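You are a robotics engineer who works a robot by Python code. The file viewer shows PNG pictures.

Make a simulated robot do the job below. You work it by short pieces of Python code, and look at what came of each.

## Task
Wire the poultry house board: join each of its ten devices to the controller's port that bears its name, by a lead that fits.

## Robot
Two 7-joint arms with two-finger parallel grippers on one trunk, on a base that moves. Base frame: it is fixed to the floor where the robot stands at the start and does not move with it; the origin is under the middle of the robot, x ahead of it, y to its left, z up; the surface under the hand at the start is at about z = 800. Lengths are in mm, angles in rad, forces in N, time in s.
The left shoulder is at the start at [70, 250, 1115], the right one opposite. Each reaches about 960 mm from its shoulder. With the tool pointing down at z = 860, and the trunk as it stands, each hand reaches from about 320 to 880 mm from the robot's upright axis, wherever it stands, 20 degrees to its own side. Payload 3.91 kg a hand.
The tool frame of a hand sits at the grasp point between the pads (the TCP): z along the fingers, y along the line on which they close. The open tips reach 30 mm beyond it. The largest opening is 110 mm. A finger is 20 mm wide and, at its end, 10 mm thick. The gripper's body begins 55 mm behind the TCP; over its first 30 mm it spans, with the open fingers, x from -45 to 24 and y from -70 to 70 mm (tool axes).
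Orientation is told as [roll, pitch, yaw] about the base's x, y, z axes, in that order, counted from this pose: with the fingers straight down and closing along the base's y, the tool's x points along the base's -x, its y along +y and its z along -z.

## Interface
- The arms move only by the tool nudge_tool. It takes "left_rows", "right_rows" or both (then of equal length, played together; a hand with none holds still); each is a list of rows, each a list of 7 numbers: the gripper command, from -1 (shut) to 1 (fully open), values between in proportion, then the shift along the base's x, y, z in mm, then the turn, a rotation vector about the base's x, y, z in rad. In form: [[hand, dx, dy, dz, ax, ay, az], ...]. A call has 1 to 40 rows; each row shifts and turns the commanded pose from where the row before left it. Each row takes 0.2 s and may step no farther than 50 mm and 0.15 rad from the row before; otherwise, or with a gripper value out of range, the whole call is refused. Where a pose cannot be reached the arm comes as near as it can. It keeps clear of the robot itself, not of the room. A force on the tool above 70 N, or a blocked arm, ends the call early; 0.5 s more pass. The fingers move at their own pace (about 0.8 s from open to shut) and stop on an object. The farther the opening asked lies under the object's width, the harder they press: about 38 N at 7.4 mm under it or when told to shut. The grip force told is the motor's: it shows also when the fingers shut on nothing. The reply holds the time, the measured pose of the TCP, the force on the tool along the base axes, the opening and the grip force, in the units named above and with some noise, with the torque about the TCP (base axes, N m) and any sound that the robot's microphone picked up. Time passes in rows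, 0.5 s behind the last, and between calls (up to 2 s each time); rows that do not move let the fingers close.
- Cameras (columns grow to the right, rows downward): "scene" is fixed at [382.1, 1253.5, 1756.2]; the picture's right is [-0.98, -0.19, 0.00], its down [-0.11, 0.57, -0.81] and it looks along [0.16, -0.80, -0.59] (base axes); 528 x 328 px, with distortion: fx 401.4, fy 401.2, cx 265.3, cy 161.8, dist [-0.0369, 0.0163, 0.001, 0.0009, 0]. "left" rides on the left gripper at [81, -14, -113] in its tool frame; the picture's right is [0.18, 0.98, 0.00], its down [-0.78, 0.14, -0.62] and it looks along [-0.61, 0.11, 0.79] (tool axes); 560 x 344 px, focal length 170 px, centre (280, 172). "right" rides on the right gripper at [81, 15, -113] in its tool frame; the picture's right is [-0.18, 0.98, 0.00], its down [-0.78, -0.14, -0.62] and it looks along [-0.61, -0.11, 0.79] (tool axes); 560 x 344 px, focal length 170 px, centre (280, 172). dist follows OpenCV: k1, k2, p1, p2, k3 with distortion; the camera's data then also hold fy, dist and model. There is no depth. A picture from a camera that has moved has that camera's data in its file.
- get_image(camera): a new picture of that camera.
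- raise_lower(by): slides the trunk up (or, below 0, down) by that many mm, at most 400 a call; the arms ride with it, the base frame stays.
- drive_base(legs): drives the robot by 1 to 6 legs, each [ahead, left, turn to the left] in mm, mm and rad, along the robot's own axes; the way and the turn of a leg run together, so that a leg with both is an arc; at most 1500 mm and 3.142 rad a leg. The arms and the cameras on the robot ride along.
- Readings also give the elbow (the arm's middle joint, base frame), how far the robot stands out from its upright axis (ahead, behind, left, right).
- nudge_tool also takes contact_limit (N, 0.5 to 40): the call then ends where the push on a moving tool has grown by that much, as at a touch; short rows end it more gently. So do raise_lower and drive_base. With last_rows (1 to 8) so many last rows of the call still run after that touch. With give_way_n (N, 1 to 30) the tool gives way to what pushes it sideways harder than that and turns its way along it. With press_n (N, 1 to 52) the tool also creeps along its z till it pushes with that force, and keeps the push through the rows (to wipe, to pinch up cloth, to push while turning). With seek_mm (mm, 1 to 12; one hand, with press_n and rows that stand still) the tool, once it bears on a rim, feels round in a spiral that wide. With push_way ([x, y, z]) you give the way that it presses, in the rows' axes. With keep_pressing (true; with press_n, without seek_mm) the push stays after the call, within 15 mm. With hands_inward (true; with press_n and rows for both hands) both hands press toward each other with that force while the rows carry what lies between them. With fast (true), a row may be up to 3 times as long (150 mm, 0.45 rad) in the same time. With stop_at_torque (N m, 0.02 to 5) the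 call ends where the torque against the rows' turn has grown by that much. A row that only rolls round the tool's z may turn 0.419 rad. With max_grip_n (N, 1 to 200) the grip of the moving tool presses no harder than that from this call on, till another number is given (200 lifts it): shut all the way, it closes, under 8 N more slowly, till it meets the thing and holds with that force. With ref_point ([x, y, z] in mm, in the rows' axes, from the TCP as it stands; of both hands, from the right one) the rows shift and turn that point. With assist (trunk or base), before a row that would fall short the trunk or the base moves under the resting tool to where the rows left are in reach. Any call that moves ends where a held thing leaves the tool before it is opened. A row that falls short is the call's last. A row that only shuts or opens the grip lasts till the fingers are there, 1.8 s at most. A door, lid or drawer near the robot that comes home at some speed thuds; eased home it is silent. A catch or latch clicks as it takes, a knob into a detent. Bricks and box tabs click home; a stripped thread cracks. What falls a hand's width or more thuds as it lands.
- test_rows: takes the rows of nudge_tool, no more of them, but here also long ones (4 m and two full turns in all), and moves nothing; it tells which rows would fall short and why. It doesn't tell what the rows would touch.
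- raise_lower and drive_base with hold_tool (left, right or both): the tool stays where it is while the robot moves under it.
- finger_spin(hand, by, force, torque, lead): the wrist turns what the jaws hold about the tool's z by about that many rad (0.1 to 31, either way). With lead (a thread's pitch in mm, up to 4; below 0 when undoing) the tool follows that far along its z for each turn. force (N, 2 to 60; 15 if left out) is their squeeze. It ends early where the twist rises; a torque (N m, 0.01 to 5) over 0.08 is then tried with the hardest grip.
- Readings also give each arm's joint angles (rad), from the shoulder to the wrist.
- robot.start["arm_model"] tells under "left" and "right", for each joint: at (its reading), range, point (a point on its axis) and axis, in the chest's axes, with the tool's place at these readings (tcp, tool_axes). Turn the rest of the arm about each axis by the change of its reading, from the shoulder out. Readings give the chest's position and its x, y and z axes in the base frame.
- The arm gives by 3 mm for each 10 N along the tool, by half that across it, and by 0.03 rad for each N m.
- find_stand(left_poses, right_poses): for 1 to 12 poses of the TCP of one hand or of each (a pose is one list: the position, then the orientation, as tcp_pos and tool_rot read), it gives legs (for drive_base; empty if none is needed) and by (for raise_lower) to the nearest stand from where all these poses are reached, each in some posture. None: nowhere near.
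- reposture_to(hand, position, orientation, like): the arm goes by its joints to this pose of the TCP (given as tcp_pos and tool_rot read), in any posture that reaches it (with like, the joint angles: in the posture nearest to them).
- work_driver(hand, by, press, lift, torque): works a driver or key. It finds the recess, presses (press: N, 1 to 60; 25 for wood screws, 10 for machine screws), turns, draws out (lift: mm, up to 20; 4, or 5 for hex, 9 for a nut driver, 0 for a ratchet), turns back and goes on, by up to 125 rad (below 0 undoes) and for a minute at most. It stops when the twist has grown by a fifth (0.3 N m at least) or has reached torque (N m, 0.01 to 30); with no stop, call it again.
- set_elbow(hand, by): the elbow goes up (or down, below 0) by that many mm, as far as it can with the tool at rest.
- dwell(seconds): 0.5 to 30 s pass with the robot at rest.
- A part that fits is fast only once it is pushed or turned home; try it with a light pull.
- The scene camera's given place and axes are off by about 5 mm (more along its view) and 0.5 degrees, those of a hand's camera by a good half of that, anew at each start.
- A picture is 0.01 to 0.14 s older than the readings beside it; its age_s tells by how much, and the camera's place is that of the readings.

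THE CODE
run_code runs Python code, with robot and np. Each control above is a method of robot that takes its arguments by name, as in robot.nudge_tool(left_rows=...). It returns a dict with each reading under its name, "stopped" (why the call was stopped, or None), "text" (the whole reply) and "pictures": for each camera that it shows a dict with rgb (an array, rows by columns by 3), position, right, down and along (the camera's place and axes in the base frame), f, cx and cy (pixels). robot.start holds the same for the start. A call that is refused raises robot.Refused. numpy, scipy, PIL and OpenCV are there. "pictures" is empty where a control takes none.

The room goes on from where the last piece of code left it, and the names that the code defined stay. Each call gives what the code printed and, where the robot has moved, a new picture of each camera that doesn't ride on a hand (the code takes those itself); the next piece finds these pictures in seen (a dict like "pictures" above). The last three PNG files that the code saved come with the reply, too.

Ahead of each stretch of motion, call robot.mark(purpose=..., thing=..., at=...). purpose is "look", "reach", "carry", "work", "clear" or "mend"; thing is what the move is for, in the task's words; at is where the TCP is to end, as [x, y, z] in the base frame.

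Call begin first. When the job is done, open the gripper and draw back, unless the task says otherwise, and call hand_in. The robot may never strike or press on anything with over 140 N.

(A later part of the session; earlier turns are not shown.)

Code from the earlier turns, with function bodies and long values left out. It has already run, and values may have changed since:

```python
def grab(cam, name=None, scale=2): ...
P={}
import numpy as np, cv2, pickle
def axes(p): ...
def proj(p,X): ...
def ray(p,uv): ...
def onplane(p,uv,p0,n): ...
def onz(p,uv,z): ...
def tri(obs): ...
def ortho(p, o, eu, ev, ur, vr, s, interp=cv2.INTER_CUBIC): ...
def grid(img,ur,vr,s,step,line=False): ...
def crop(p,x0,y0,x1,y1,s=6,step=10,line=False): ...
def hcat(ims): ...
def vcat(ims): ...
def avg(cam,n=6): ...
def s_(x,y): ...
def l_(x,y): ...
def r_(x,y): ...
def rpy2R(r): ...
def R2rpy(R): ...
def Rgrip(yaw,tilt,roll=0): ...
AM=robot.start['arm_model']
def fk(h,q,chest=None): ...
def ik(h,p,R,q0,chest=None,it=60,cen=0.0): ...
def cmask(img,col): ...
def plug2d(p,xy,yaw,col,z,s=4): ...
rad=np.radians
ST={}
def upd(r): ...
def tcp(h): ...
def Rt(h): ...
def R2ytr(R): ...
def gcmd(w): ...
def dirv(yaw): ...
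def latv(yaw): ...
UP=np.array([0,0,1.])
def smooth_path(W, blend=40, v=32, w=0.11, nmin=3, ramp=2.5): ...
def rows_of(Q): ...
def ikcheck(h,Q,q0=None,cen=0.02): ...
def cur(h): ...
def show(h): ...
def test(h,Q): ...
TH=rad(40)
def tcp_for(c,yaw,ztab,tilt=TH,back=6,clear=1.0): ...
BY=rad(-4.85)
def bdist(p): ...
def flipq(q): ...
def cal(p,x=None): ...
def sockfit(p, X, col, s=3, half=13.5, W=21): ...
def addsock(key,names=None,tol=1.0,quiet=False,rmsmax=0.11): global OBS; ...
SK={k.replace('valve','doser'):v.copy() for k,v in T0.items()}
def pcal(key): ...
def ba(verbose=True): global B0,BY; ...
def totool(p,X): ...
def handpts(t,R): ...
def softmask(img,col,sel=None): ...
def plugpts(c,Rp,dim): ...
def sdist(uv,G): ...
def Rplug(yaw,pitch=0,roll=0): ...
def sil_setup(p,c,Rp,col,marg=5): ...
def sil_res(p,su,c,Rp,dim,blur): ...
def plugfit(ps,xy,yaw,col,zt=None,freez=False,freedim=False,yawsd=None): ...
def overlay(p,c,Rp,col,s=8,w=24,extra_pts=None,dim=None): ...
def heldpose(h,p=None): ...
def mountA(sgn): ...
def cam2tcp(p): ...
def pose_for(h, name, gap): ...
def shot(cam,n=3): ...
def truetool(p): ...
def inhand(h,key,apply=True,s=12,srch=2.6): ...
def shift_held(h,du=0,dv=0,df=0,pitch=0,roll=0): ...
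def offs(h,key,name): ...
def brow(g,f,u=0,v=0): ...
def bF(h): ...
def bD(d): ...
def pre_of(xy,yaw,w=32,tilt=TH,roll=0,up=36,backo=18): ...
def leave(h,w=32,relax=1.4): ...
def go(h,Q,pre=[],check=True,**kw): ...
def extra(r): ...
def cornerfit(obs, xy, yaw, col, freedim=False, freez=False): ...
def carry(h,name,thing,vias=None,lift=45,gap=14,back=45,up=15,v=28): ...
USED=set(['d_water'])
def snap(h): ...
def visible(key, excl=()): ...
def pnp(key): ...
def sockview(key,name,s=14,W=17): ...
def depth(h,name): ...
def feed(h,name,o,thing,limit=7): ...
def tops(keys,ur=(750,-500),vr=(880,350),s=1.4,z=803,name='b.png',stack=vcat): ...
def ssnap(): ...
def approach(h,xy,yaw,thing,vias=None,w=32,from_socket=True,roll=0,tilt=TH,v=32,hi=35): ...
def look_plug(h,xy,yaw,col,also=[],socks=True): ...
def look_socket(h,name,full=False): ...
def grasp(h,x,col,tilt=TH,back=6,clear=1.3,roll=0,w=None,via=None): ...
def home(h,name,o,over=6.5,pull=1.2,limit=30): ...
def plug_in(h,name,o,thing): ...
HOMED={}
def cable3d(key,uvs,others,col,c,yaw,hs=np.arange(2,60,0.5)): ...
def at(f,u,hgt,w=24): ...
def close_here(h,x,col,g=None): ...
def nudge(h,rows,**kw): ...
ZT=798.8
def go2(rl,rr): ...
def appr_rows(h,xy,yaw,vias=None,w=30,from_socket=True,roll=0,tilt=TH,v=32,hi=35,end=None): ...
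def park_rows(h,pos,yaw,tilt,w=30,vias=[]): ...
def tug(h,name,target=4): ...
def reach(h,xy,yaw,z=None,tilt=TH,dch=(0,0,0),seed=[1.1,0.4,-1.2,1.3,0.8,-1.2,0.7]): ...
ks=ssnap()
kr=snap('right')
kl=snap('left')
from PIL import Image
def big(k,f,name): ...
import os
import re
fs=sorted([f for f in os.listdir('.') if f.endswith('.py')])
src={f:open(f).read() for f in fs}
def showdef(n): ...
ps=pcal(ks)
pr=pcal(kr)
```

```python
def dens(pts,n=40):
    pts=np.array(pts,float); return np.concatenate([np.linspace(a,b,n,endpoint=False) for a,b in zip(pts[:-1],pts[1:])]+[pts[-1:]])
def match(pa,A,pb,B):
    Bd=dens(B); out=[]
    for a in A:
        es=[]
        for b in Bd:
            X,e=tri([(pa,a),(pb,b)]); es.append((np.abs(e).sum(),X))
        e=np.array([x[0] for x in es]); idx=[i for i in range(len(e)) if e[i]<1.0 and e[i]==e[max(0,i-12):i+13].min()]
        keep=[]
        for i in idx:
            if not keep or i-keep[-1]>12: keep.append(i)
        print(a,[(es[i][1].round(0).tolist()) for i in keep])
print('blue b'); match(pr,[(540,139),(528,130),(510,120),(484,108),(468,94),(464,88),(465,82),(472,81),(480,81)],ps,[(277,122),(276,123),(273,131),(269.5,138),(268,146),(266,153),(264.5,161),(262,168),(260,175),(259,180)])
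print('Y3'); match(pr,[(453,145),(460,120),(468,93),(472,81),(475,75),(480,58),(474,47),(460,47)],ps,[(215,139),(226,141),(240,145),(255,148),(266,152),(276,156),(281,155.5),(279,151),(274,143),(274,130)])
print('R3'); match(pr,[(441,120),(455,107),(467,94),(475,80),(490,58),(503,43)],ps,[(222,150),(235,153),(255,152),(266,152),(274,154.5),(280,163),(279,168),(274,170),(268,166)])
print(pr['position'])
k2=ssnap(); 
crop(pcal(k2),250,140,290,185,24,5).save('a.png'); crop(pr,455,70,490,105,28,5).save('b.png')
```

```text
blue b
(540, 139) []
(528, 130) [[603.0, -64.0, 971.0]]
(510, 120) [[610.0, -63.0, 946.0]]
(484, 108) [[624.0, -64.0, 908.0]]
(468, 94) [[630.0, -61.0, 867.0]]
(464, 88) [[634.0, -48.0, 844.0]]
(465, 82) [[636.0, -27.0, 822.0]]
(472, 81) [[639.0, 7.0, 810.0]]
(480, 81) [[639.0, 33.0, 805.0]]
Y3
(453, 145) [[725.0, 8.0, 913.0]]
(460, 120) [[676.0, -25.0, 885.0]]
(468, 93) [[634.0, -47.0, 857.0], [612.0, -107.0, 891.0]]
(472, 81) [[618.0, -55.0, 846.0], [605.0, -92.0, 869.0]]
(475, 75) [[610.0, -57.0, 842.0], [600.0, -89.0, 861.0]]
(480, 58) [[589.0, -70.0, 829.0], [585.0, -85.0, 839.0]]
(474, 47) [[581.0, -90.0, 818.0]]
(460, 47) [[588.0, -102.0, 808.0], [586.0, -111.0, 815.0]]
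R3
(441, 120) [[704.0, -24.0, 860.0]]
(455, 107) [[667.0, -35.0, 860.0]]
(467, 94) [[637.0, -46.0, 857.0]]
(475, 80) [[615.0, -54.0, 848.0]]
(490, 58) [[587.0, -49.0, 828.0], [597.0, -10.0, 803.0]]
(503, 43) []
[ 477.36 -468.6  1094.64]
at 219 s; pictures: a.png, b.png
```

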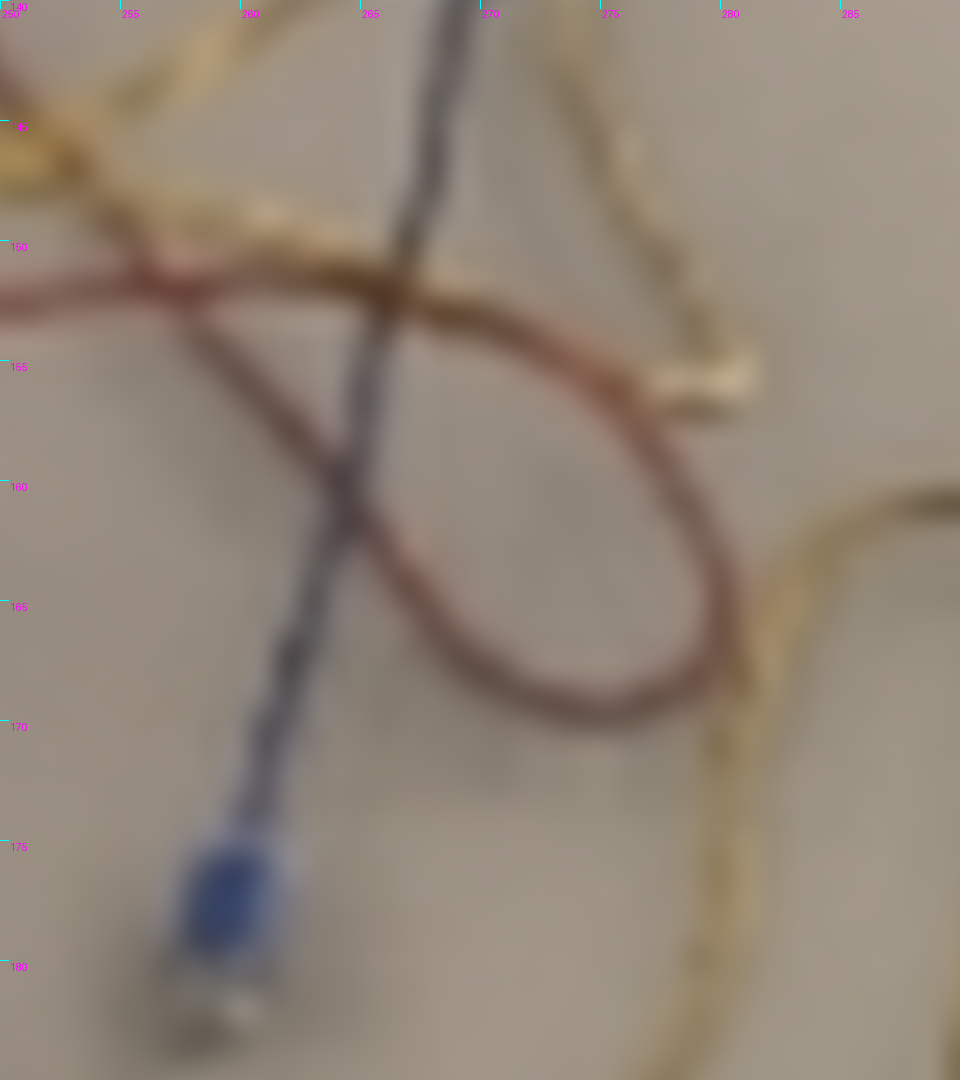

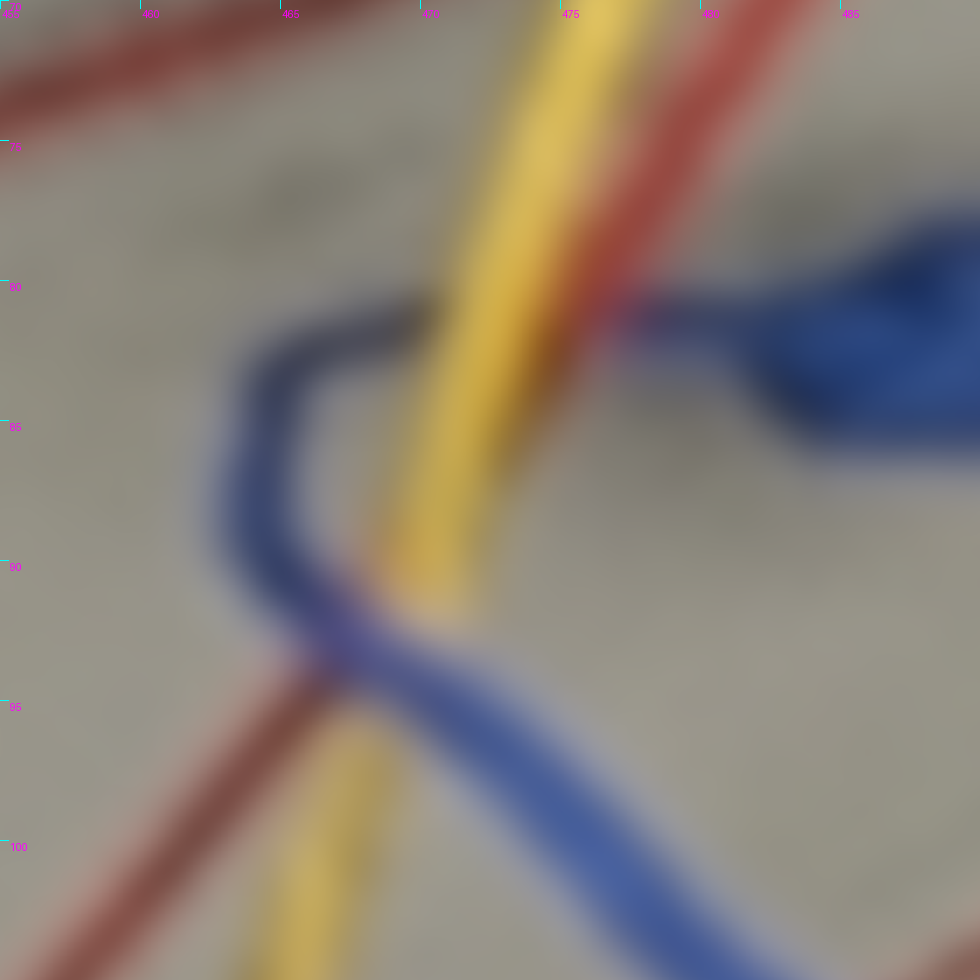

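```python
robot.mark(purpose='carry',thing='yellow lead to the TEMP device',at=pose_for('left','d_temp',-14)[:3].tolist())
c=cur('left'); e=c.copy(); e[:3]=[590,250,1275]; e[3]=BY; e[4]=TH; e[5]=0
m=(c+e)/2; m[:3]=[590,100,1290]
Q=smooth_path([c,m,e],blend=60,v=26)
r=go('left',Q)
ks=ssnap(); kr=snap('right'); kl=snap('left')
big(ks,3,'a.png'); big(kr,3,'b.png'); big(kl,2,'c.png')
```

```text
ik left worst 0.0 q [ 2.03  0.87 -1.3   1.83  1.48 -1.65  0.86] elbow [ 310.  542. 1240.] wrist [ 464.  261. 1425.]
 left t=222.5 tcp [ 589.1  248.5 1274.9] ytr [-4.92 40.28 -0.13] F [-0.2, 0.2, 0.1] T [-0.04, 0.02, -0.01] w 13.8 gf 37.8 stop None
   q [1.916, 0.848, -1.145, 1.843, 1.417, -1.728, 0.867] elbow [329.6, 537.5, 1218.0] chest [2.8, 0.3, 1114.3]
at 223 s; pictures: scene, a.png, b.png, c.png
```

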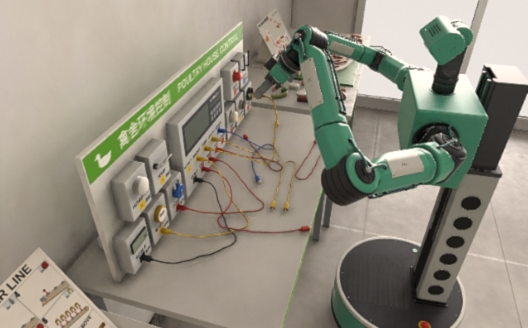

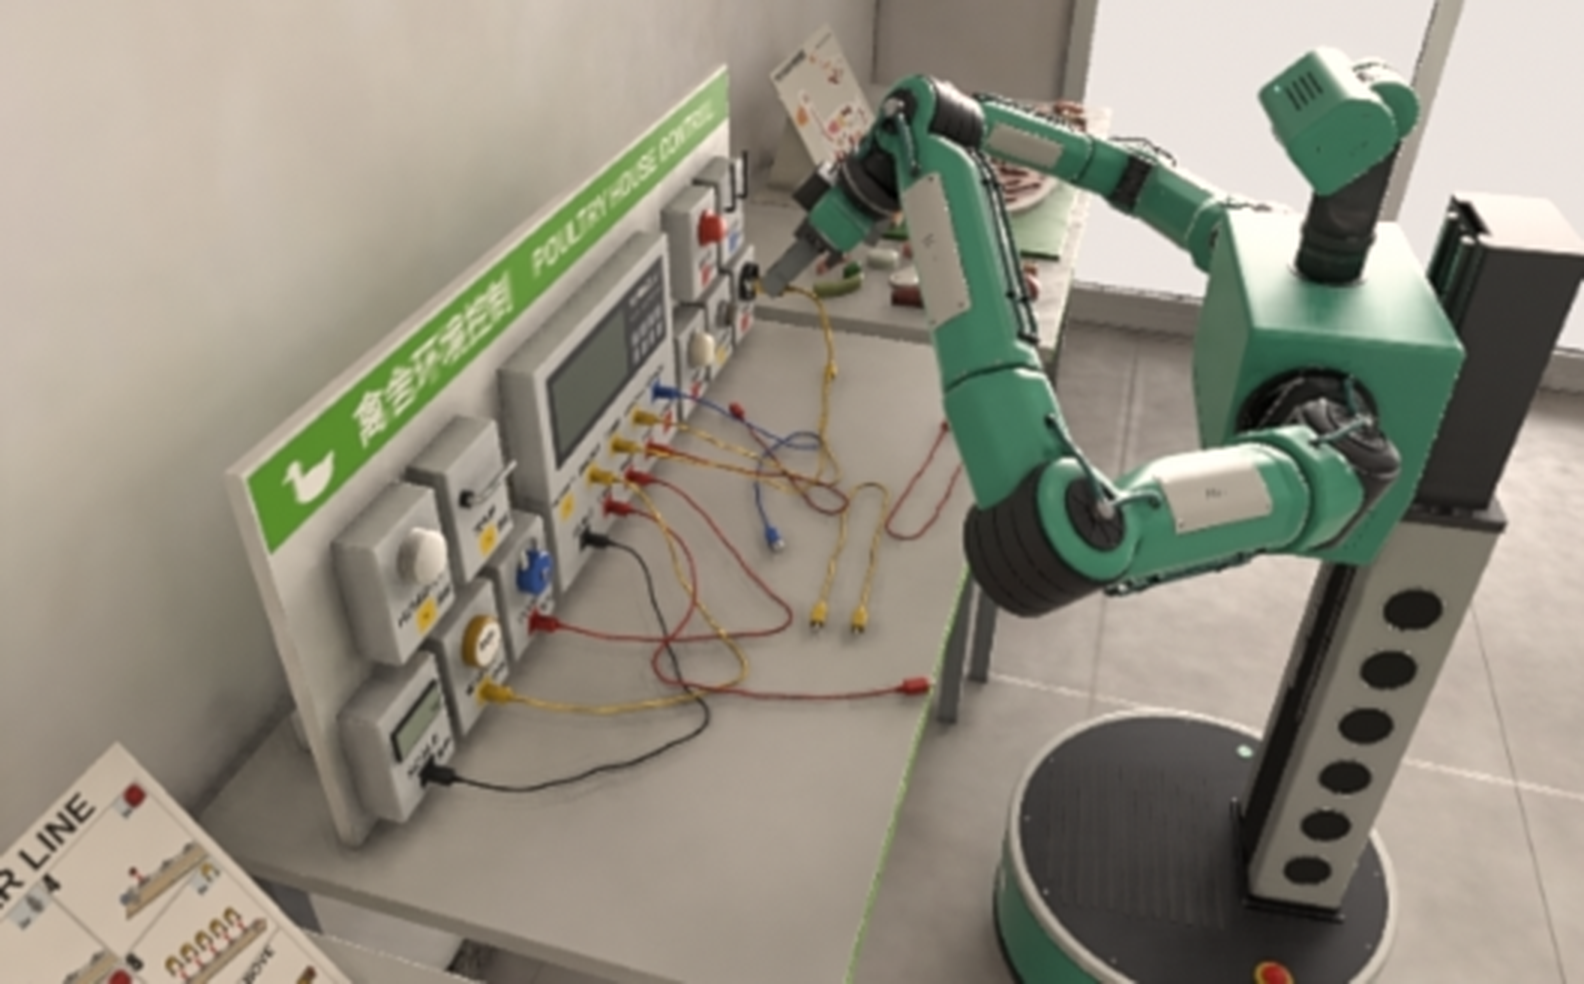

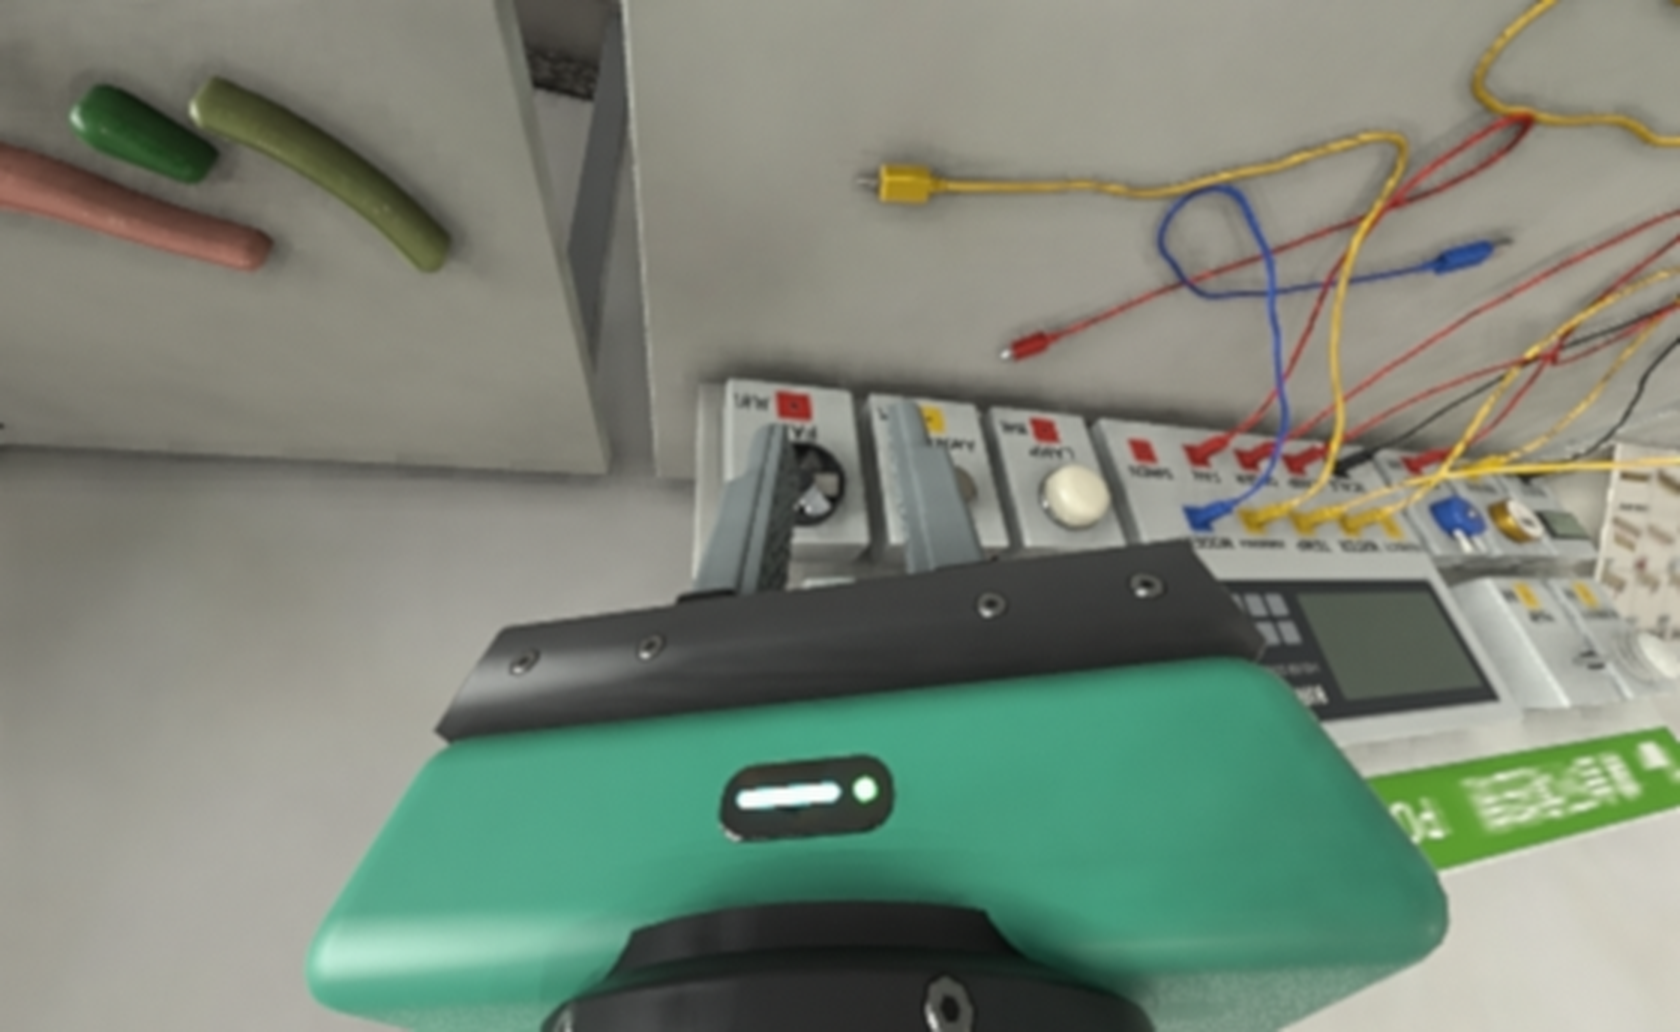

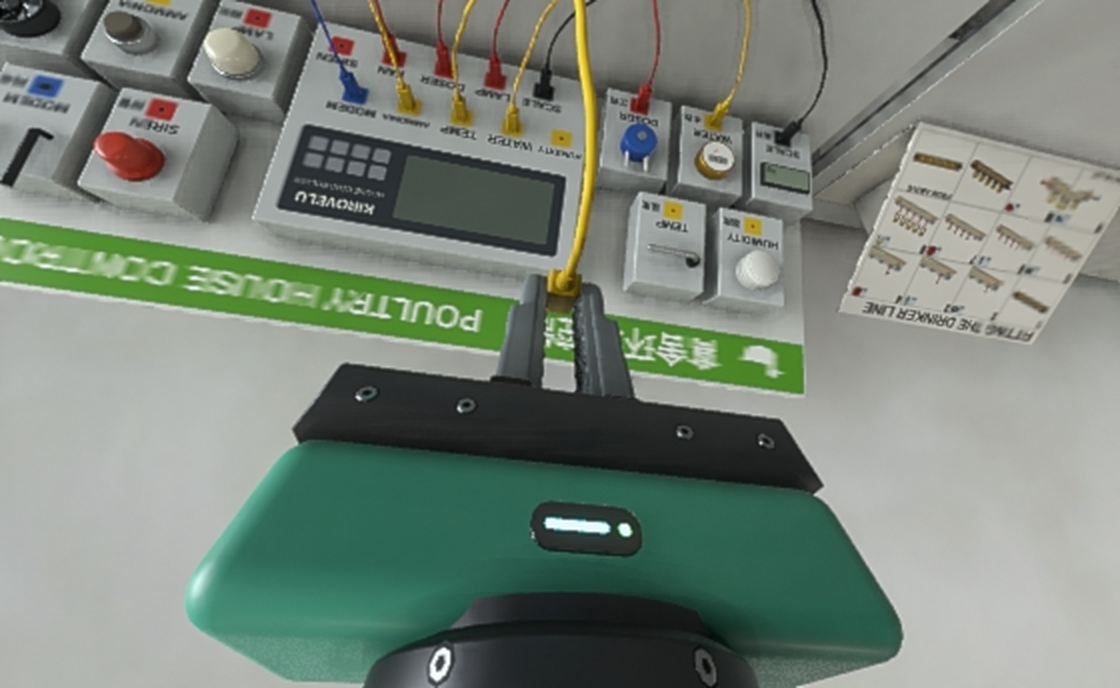

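```python
h='left'; name='d_temp'
pi_=pose_for(h,name,14); c=cur(h); c[6]=-1
a=pi_.copy(); a[:3]+=-dirv(BY)*50+UP*20
Q=smooth_path([c,a,pi_],v=28,blend=40)
robot.mark(purpose='carry',thing='yellow lead to the TEMP device',at=pose_for(h,name,-14)[:3].tolist())
go(h,Q)
k,d,o=look_socket(h,name); print(d,o)
```

```text
ik left worst 0.0 q [ 1.56  0.86 -1.36  1.3   1.26 -1.11  0.38] elbow [ 345.  539. 1116.] wrist [ 683.  404. 1186.]
 left t=226.5 tcp [ 809.2  394.  1036.9] ytr [-4.89 39.88 -0.09] F [-0.6, -0.9, -0.3] T [-0.02, 0.02, -0.03] w 13.8 gf 38.0 stop None
   q [1.508, 0.857, -1.281, 1.311, 1.225, -1.136, 0.375] elbow [345.0, 538.8, 1105.6] chest [4.1, 0.4, 1116.6]
  pose fix [-0.5   0.67  0.14] [0.06 0.05 0.03] res px [0.02 0.01]
  in hand: front-top 0.28 rear-top 0.03 rear-bottom -0.48
  to go: ahead 14.54 left 0.36 up 0.05 | plug yaw off -0.12 pitch -0.01 roll -0.19
   l53
[np.float64(0.2786285871532113), np.float64(0.027264518696299634), np.float64(-0.48318393694506806)] [14.54  0.36  0.05]
at 227 s; pictures: scene, a.png
```

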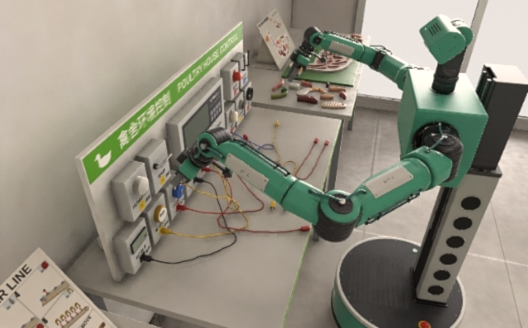

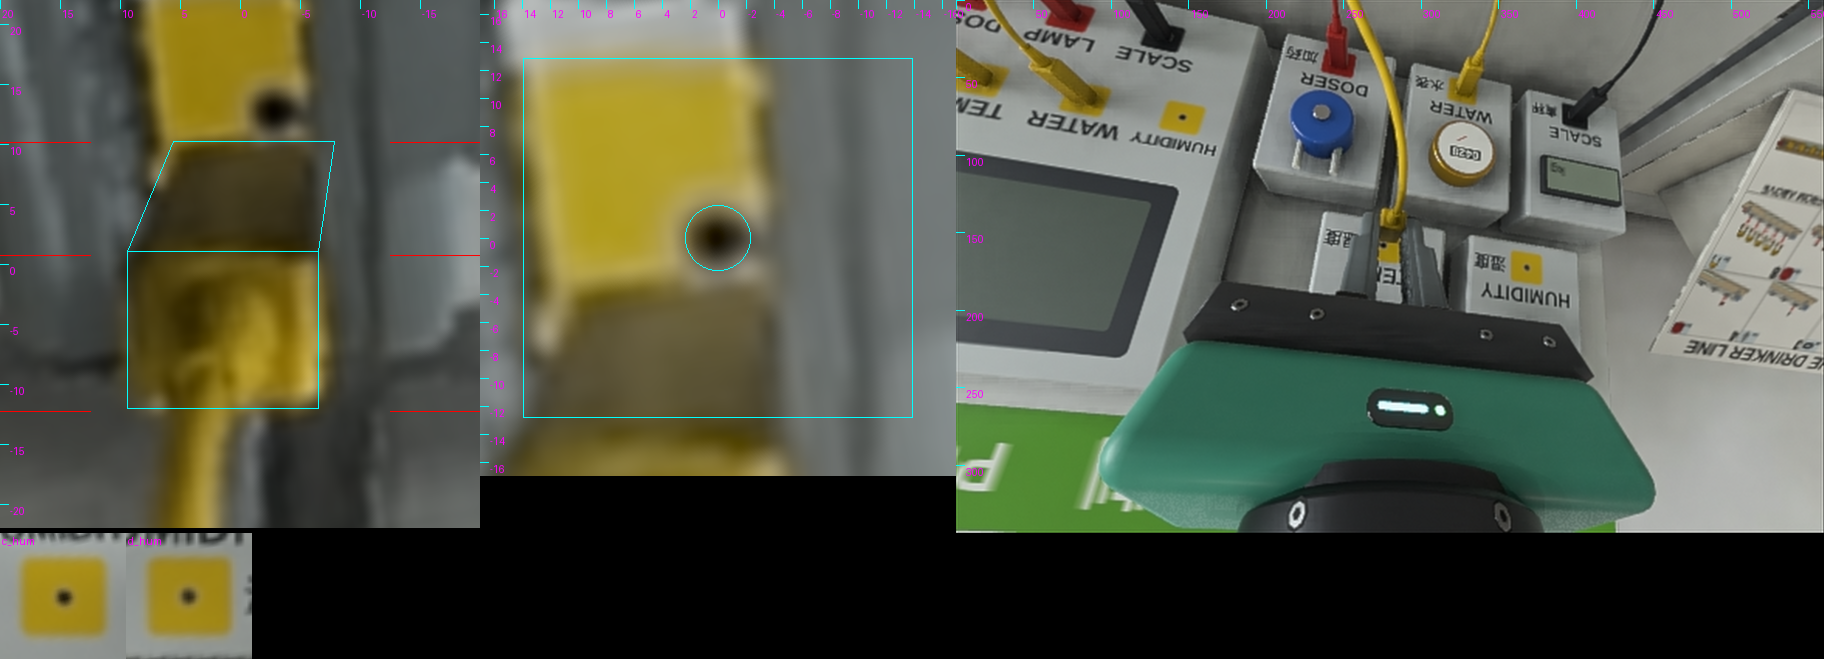

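```python
k,o=plug_in('left','d_temp',o,'yellow lead into the TEMP device'); print(USED, HOMED.get('d_temp'))
ks=ssnap(); kr=snap('right')
big(ks,3,'b.png'); tops([kr,ks],ur=(400,-500),vr=(860,350),s=1.6,name='c.png')
```

```text
>> stopped in row 12 (left hand): the force on the tool changed by as much as was asked; the commanded pose now lies on the row's line, as far along as the tool got
  moved [20.04  0.43  0.3 ] F [-2.16  1.82 -1.1 ] w 13.8
   l54 2 sockets  to go: ahead -8.14 left 0.01 up 0.39 | plug yaw off 0.09 pitch -0.41 roll -0.04
   >> heard: snap
  moved [ 6.41 -1.05 -0.7 ] F [ 0.29  1.33 -2.3 ] w 13.8
   l55 2 sockets  to go: ahead -13.49 left -0.14 up 0.43 | plug yaw off 0.06 pitch -0.40 roll -0.06
{'d_water', 'd_doser', 'c_scale', 'd_scale', 'c_doser', 'c_water', 'c_fan', 'c_temp', 'd_temp', 'c_lamp', 'c_amm', 'c_modem'} (True, np.float64(0.28649672642944946))
at 232 s; pictures: scene, b.png, c.png
```

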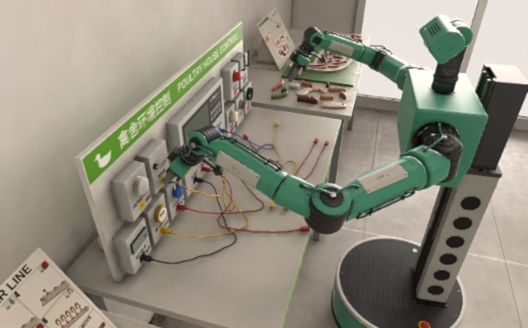

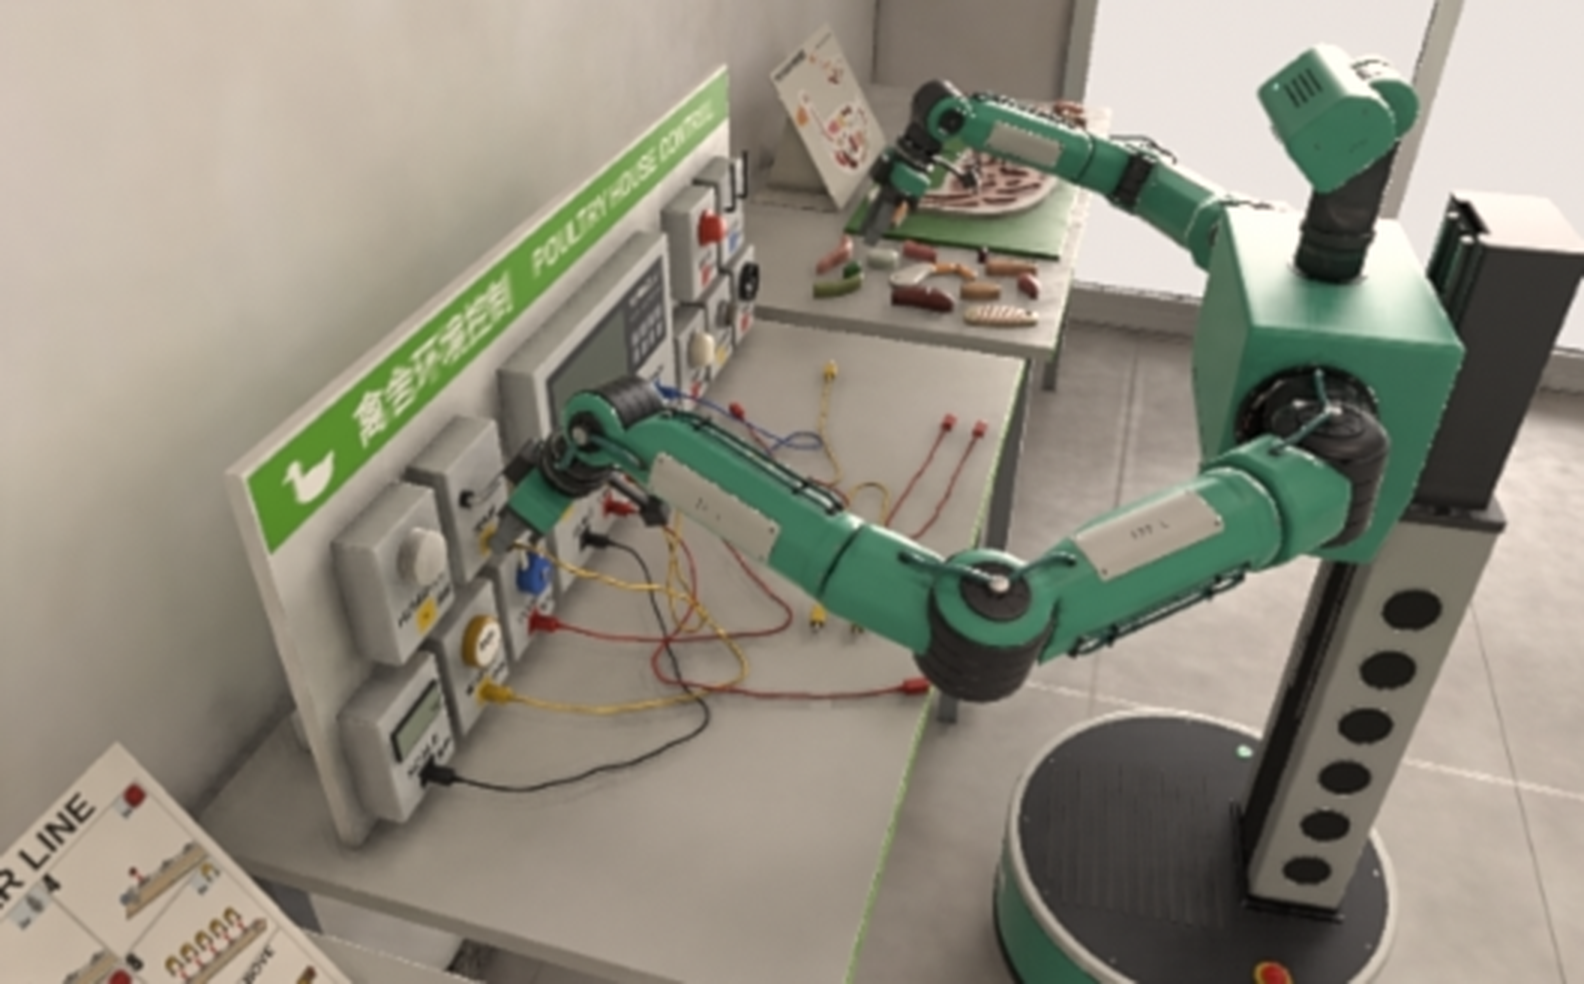

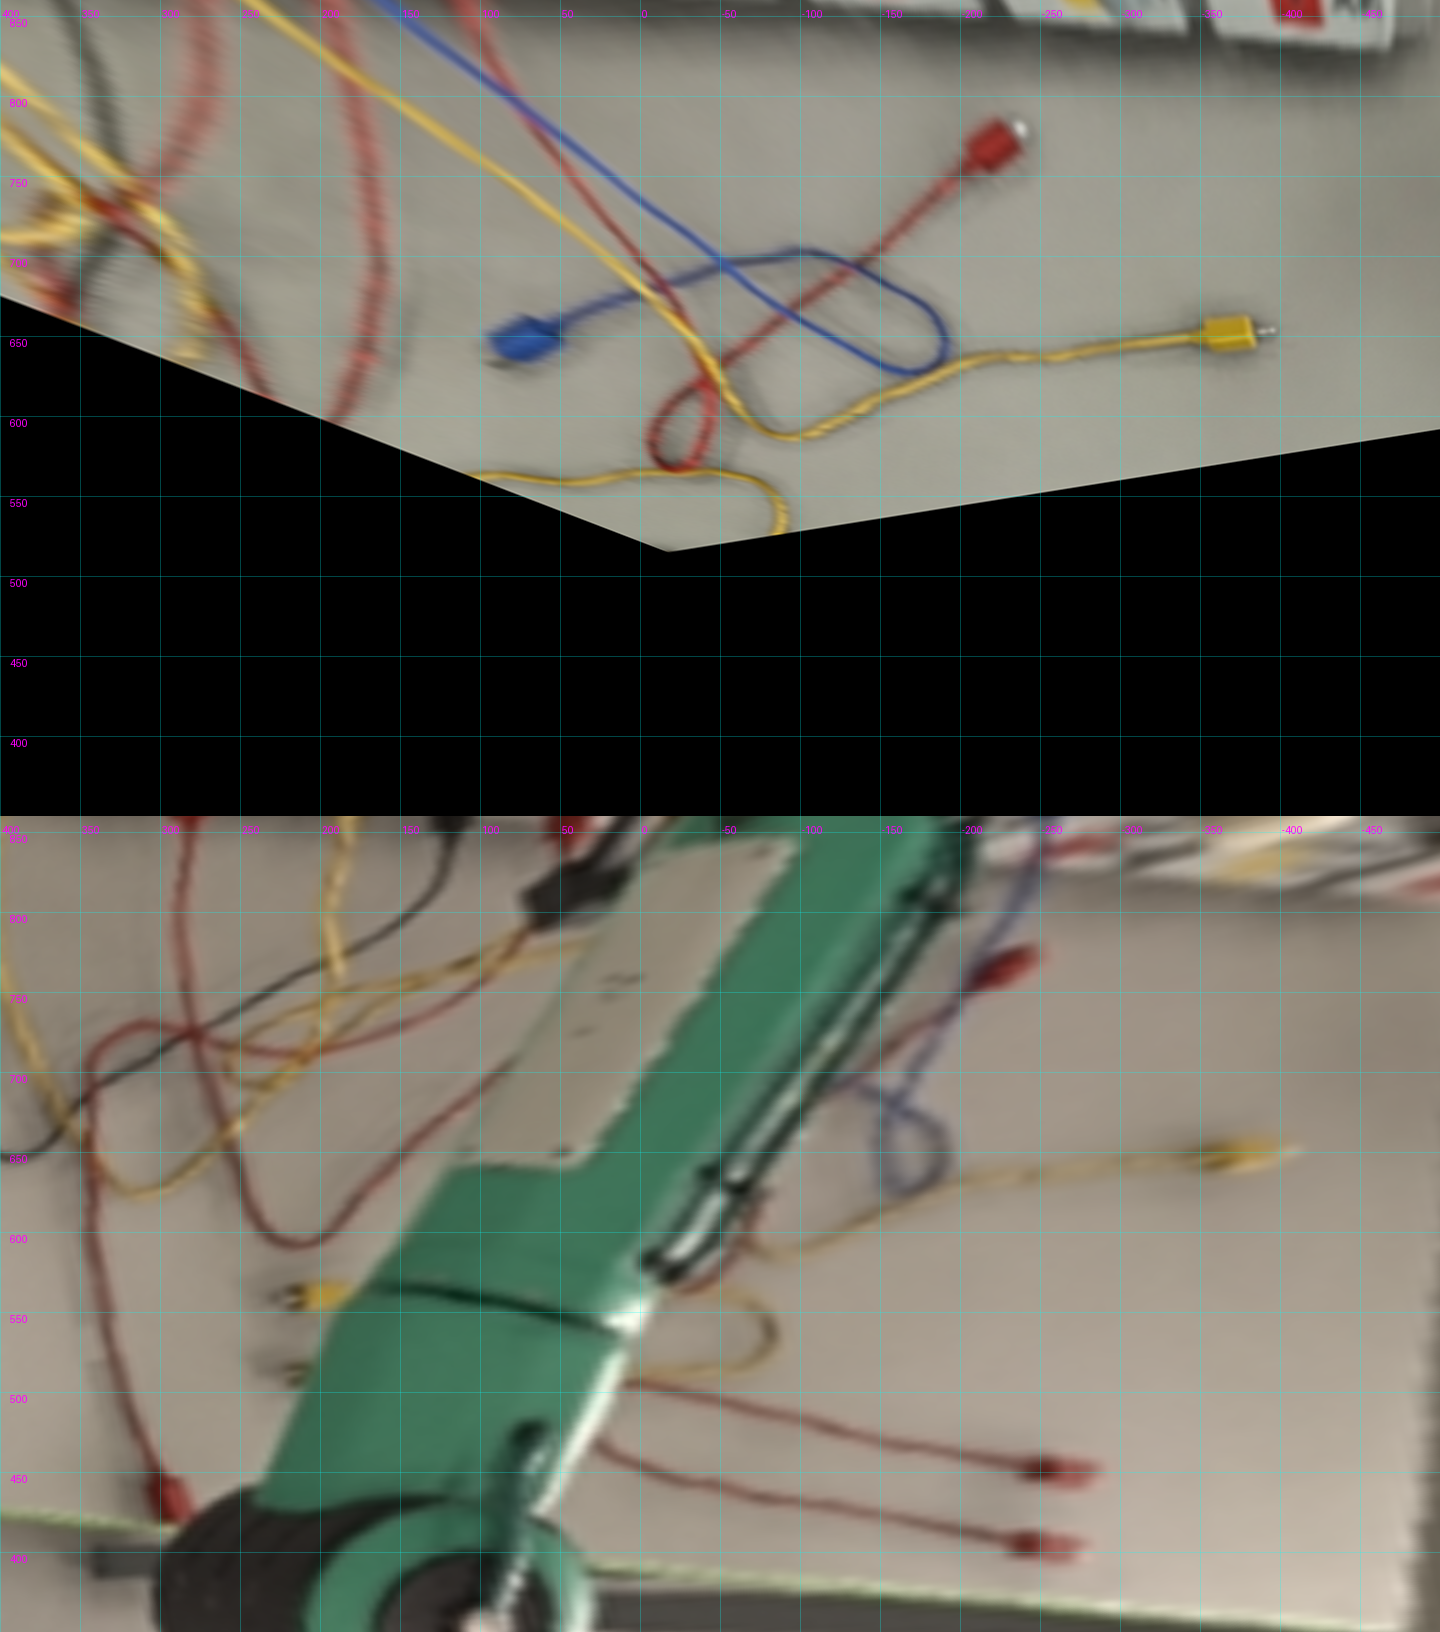

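```python
print(tug('left','d_temp'))
for n in ['feed','home','leave','pre_of','ikcheck']: showdef(n)
```

```text
(h, name, target=4)
  tug [ 5.22  2.36 -2.1 ]
   l56 2 sockets  to go: ahead -13.36 left 0.15 up 0.40 | plug yaw off 0.20 pitch -0.11 roll 0.00
None
# lib14.py
# lib18.py
# lib11.py
# lib11.py
# lib3.py
at 233 s; pictures: scene
```

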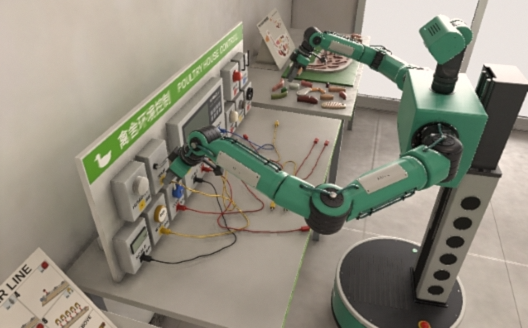

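```python
kr=snap('right'); addsock(kr,visible(kr),tol=0.9,quiet=True); pnp(kr); ks=ssnap()
xY,e=plugfit([pcal(kr)],(652,-368),rad(-85),'y'); print('Y3b',xY[:2],np.degrees(xY[2]),e)
xR,e=plugfit([pcal(kr)],(768,-220),rad(-52),'r'); print('R3a',xR[:2],np.degrees(xR[2]),e)
xB,e=plugfit([pcal(kr)],(648,70),rad(105),'b'); print('Ba',xB[:2],np.degrees(xB[2]),e)
hcat([overlay(pcal(kr),np.r_[x[:2],ZT+x[6]/2],Rplug(x[2]),c,s=10,w=24) for x,c in((xY,'y'),(xR,'r'),(xB,'b'))]).save('a.png')
print(np.array(AM['right']['range']).round(2).tolist(), ST['right_joint angles'])
for yw in (-70,-74,-78,-82,-85):
    pre,g=pre_of(xY[:2],rad(yw),30)
    Q=smooth_path([cur('right'),pre+np.r_[0,0,35,0,0,0,0],pre,np.r_[g,pre[3:]]],blend=35)
    ikcheck('right',Q); print(yw,robot.test_rows(right_rows=rows_of(Q))['text'][:300])
```

```text
pose fix [ 0.54 -0.46 -0.05] [-0.09 -0.1  -0.03] res px [0.05]
Y3b [ 649.4  -369.32] -84.10486886833328 0.06576778722482858
R3a [ 764.39 -223.27] -54.79922501675147 0.09522505347983388
Ba [645.49  65.51] 116.53380101707769 0.08010114564113278
[[-1.15, 2.97], [-0.4, 2.57], [-2.57, 2.57], [0.03, 2.51], [-2.86, 2.86], [-2.01, 2.01], [-3.0, 3.0]] [1.114, 1.248, -0.778, 1.843, 1.442, -1.463, 0.168]
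 ik right worst 5.4 q [ 1.11  0.76 -1.3   1.68  0.62 -1.89  2.  ] elbow [ 348. -511.  989.] wrist [ 598. -238.  979.]
-70 every row is in reach
 ik right worst 9.8 q [ 1.16  0.75 -1.36  1.65  0.68 -1.91  2.08] elbow [ 356. -507. 1001.] wrist [ 607. -235.  979.]
-74 every row is in reach
 ik right worst 14.7 q [ 1.22  0.73 -1.42  1.61  0.74 -1.91  2.16] elbow [ 365. -503. 1013.] wrist [ 616. -233.  979.]
-78 every row is in reach
 ik right worst 18.3 q [ 1.26  0.72 -1.48  1.58  0.8  -1.92  2.23] elbow [ 373. -498. 1024.] wrist [ 626. -231.  979.]
-82 every row is in reach
 ik right worst 18.2 q [ 1.3   0.7  -1.53  1.55  0.86 -1.92  2.28] elbow [ 379. -494. 1034.] wrist [ 633. -230.  979.]
-85 every row is in reach
at 233 s; pictures: scene, a.png
```

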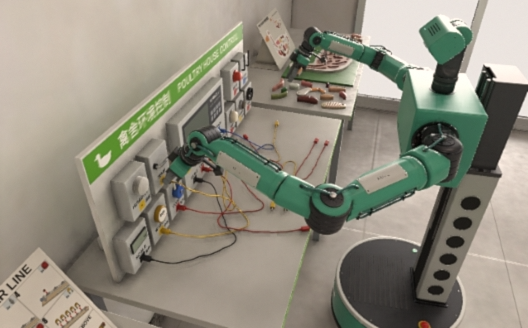

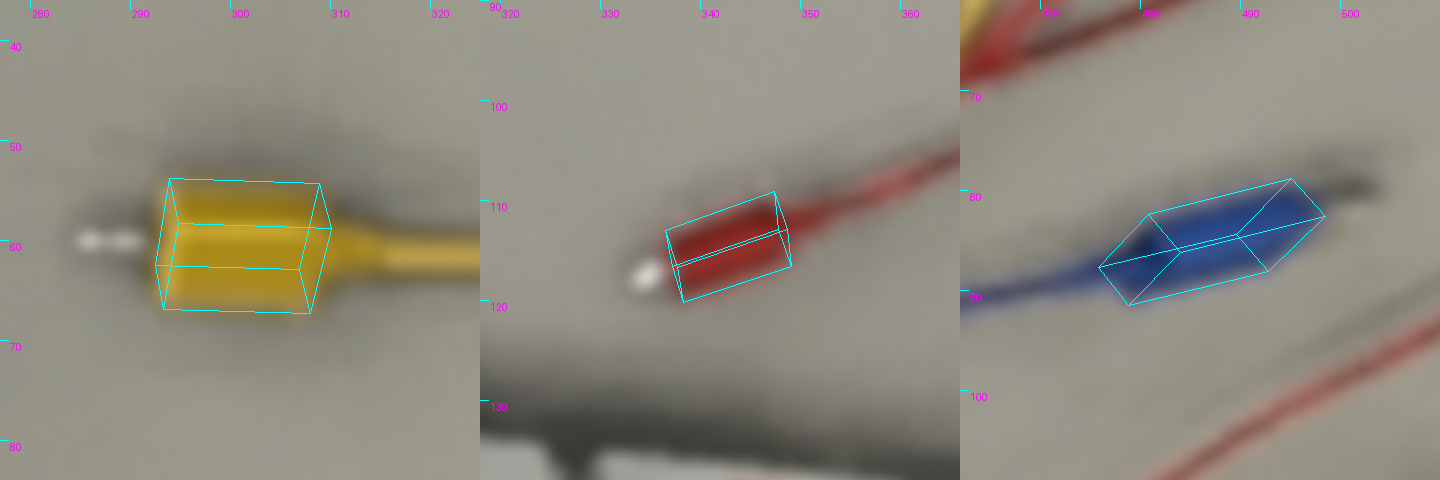

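```python
rl=park_rows('left',[610,340,1075],rad(-72),rad(27),vias=[(0.4,(720,385,1100))])
rr,g=appr_rows('right',xY[:2],rad(-80),from_socket=False,vias=[(0.5,(625,-400,960))])
print(len(rl),len(rr))
robot.mark(purpose='reach',thing='free plug of the yellow AMMONIA lead',at=g.tolist())
go2(rl,rr)
k,x=look_plug('right',xY[:2],xY[2],'y',also=[kr])
kl=snap('left'); big(kl,3,'b.png')
```

```text
ik left worst 0.0 q [ 1.52  1.08 -1.16  1.65  1.87 -1.56 -0.63] elbow [ 279.  593. 1116.] wrist [ 579.  422. 1248.]
 ik right worst 15.8 q [ 1.24  0.7  -1.37  1.63  0.76 -2.01  2.17] elbow [ 375. -493. 1018.] wrist [ 618. -214. 1015.]
17 19
 left t=238.0 tcp [ 608.2  340.8 1076. ] ytr [-72.27  26.93  -0.15] F [-0.1, 0.1, 0.5] T [-0.02, -0.02, 0.02] w 29.7 gf 0.1 stop None
   q [1.503, 1.07, -1.133, 1.651, 1.861, -1.574, -0.632] elbow [278.7, 590.5, 1108.3] chest [4.7, 0.6, 1116.9]
 right t=238.0 tcp [ 644.  -336.5  864.9] ytr [-80.17  40.39  -0.22] F [-0.3, 0.3, -0.2] T [0.01, 0.0, 0.01] w 30.0 gf 0.1 stop None
   q [1.239, 0.7, -1.36, 1.621, 0.75, -2.018, 2.162] elbow [371.8, -491.7, 1015.7] chest [4.7, 0.6, 1116.9]
  pose fix [ 0.02 -1.48 -0.08] [-0.11 -0.01  0.06] res px [0.05]
   r39 plug [ 649.55 -369.92] yaw -84.3 rms 0.12
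at 238 s; pictures: scene, a.png, b.png
```

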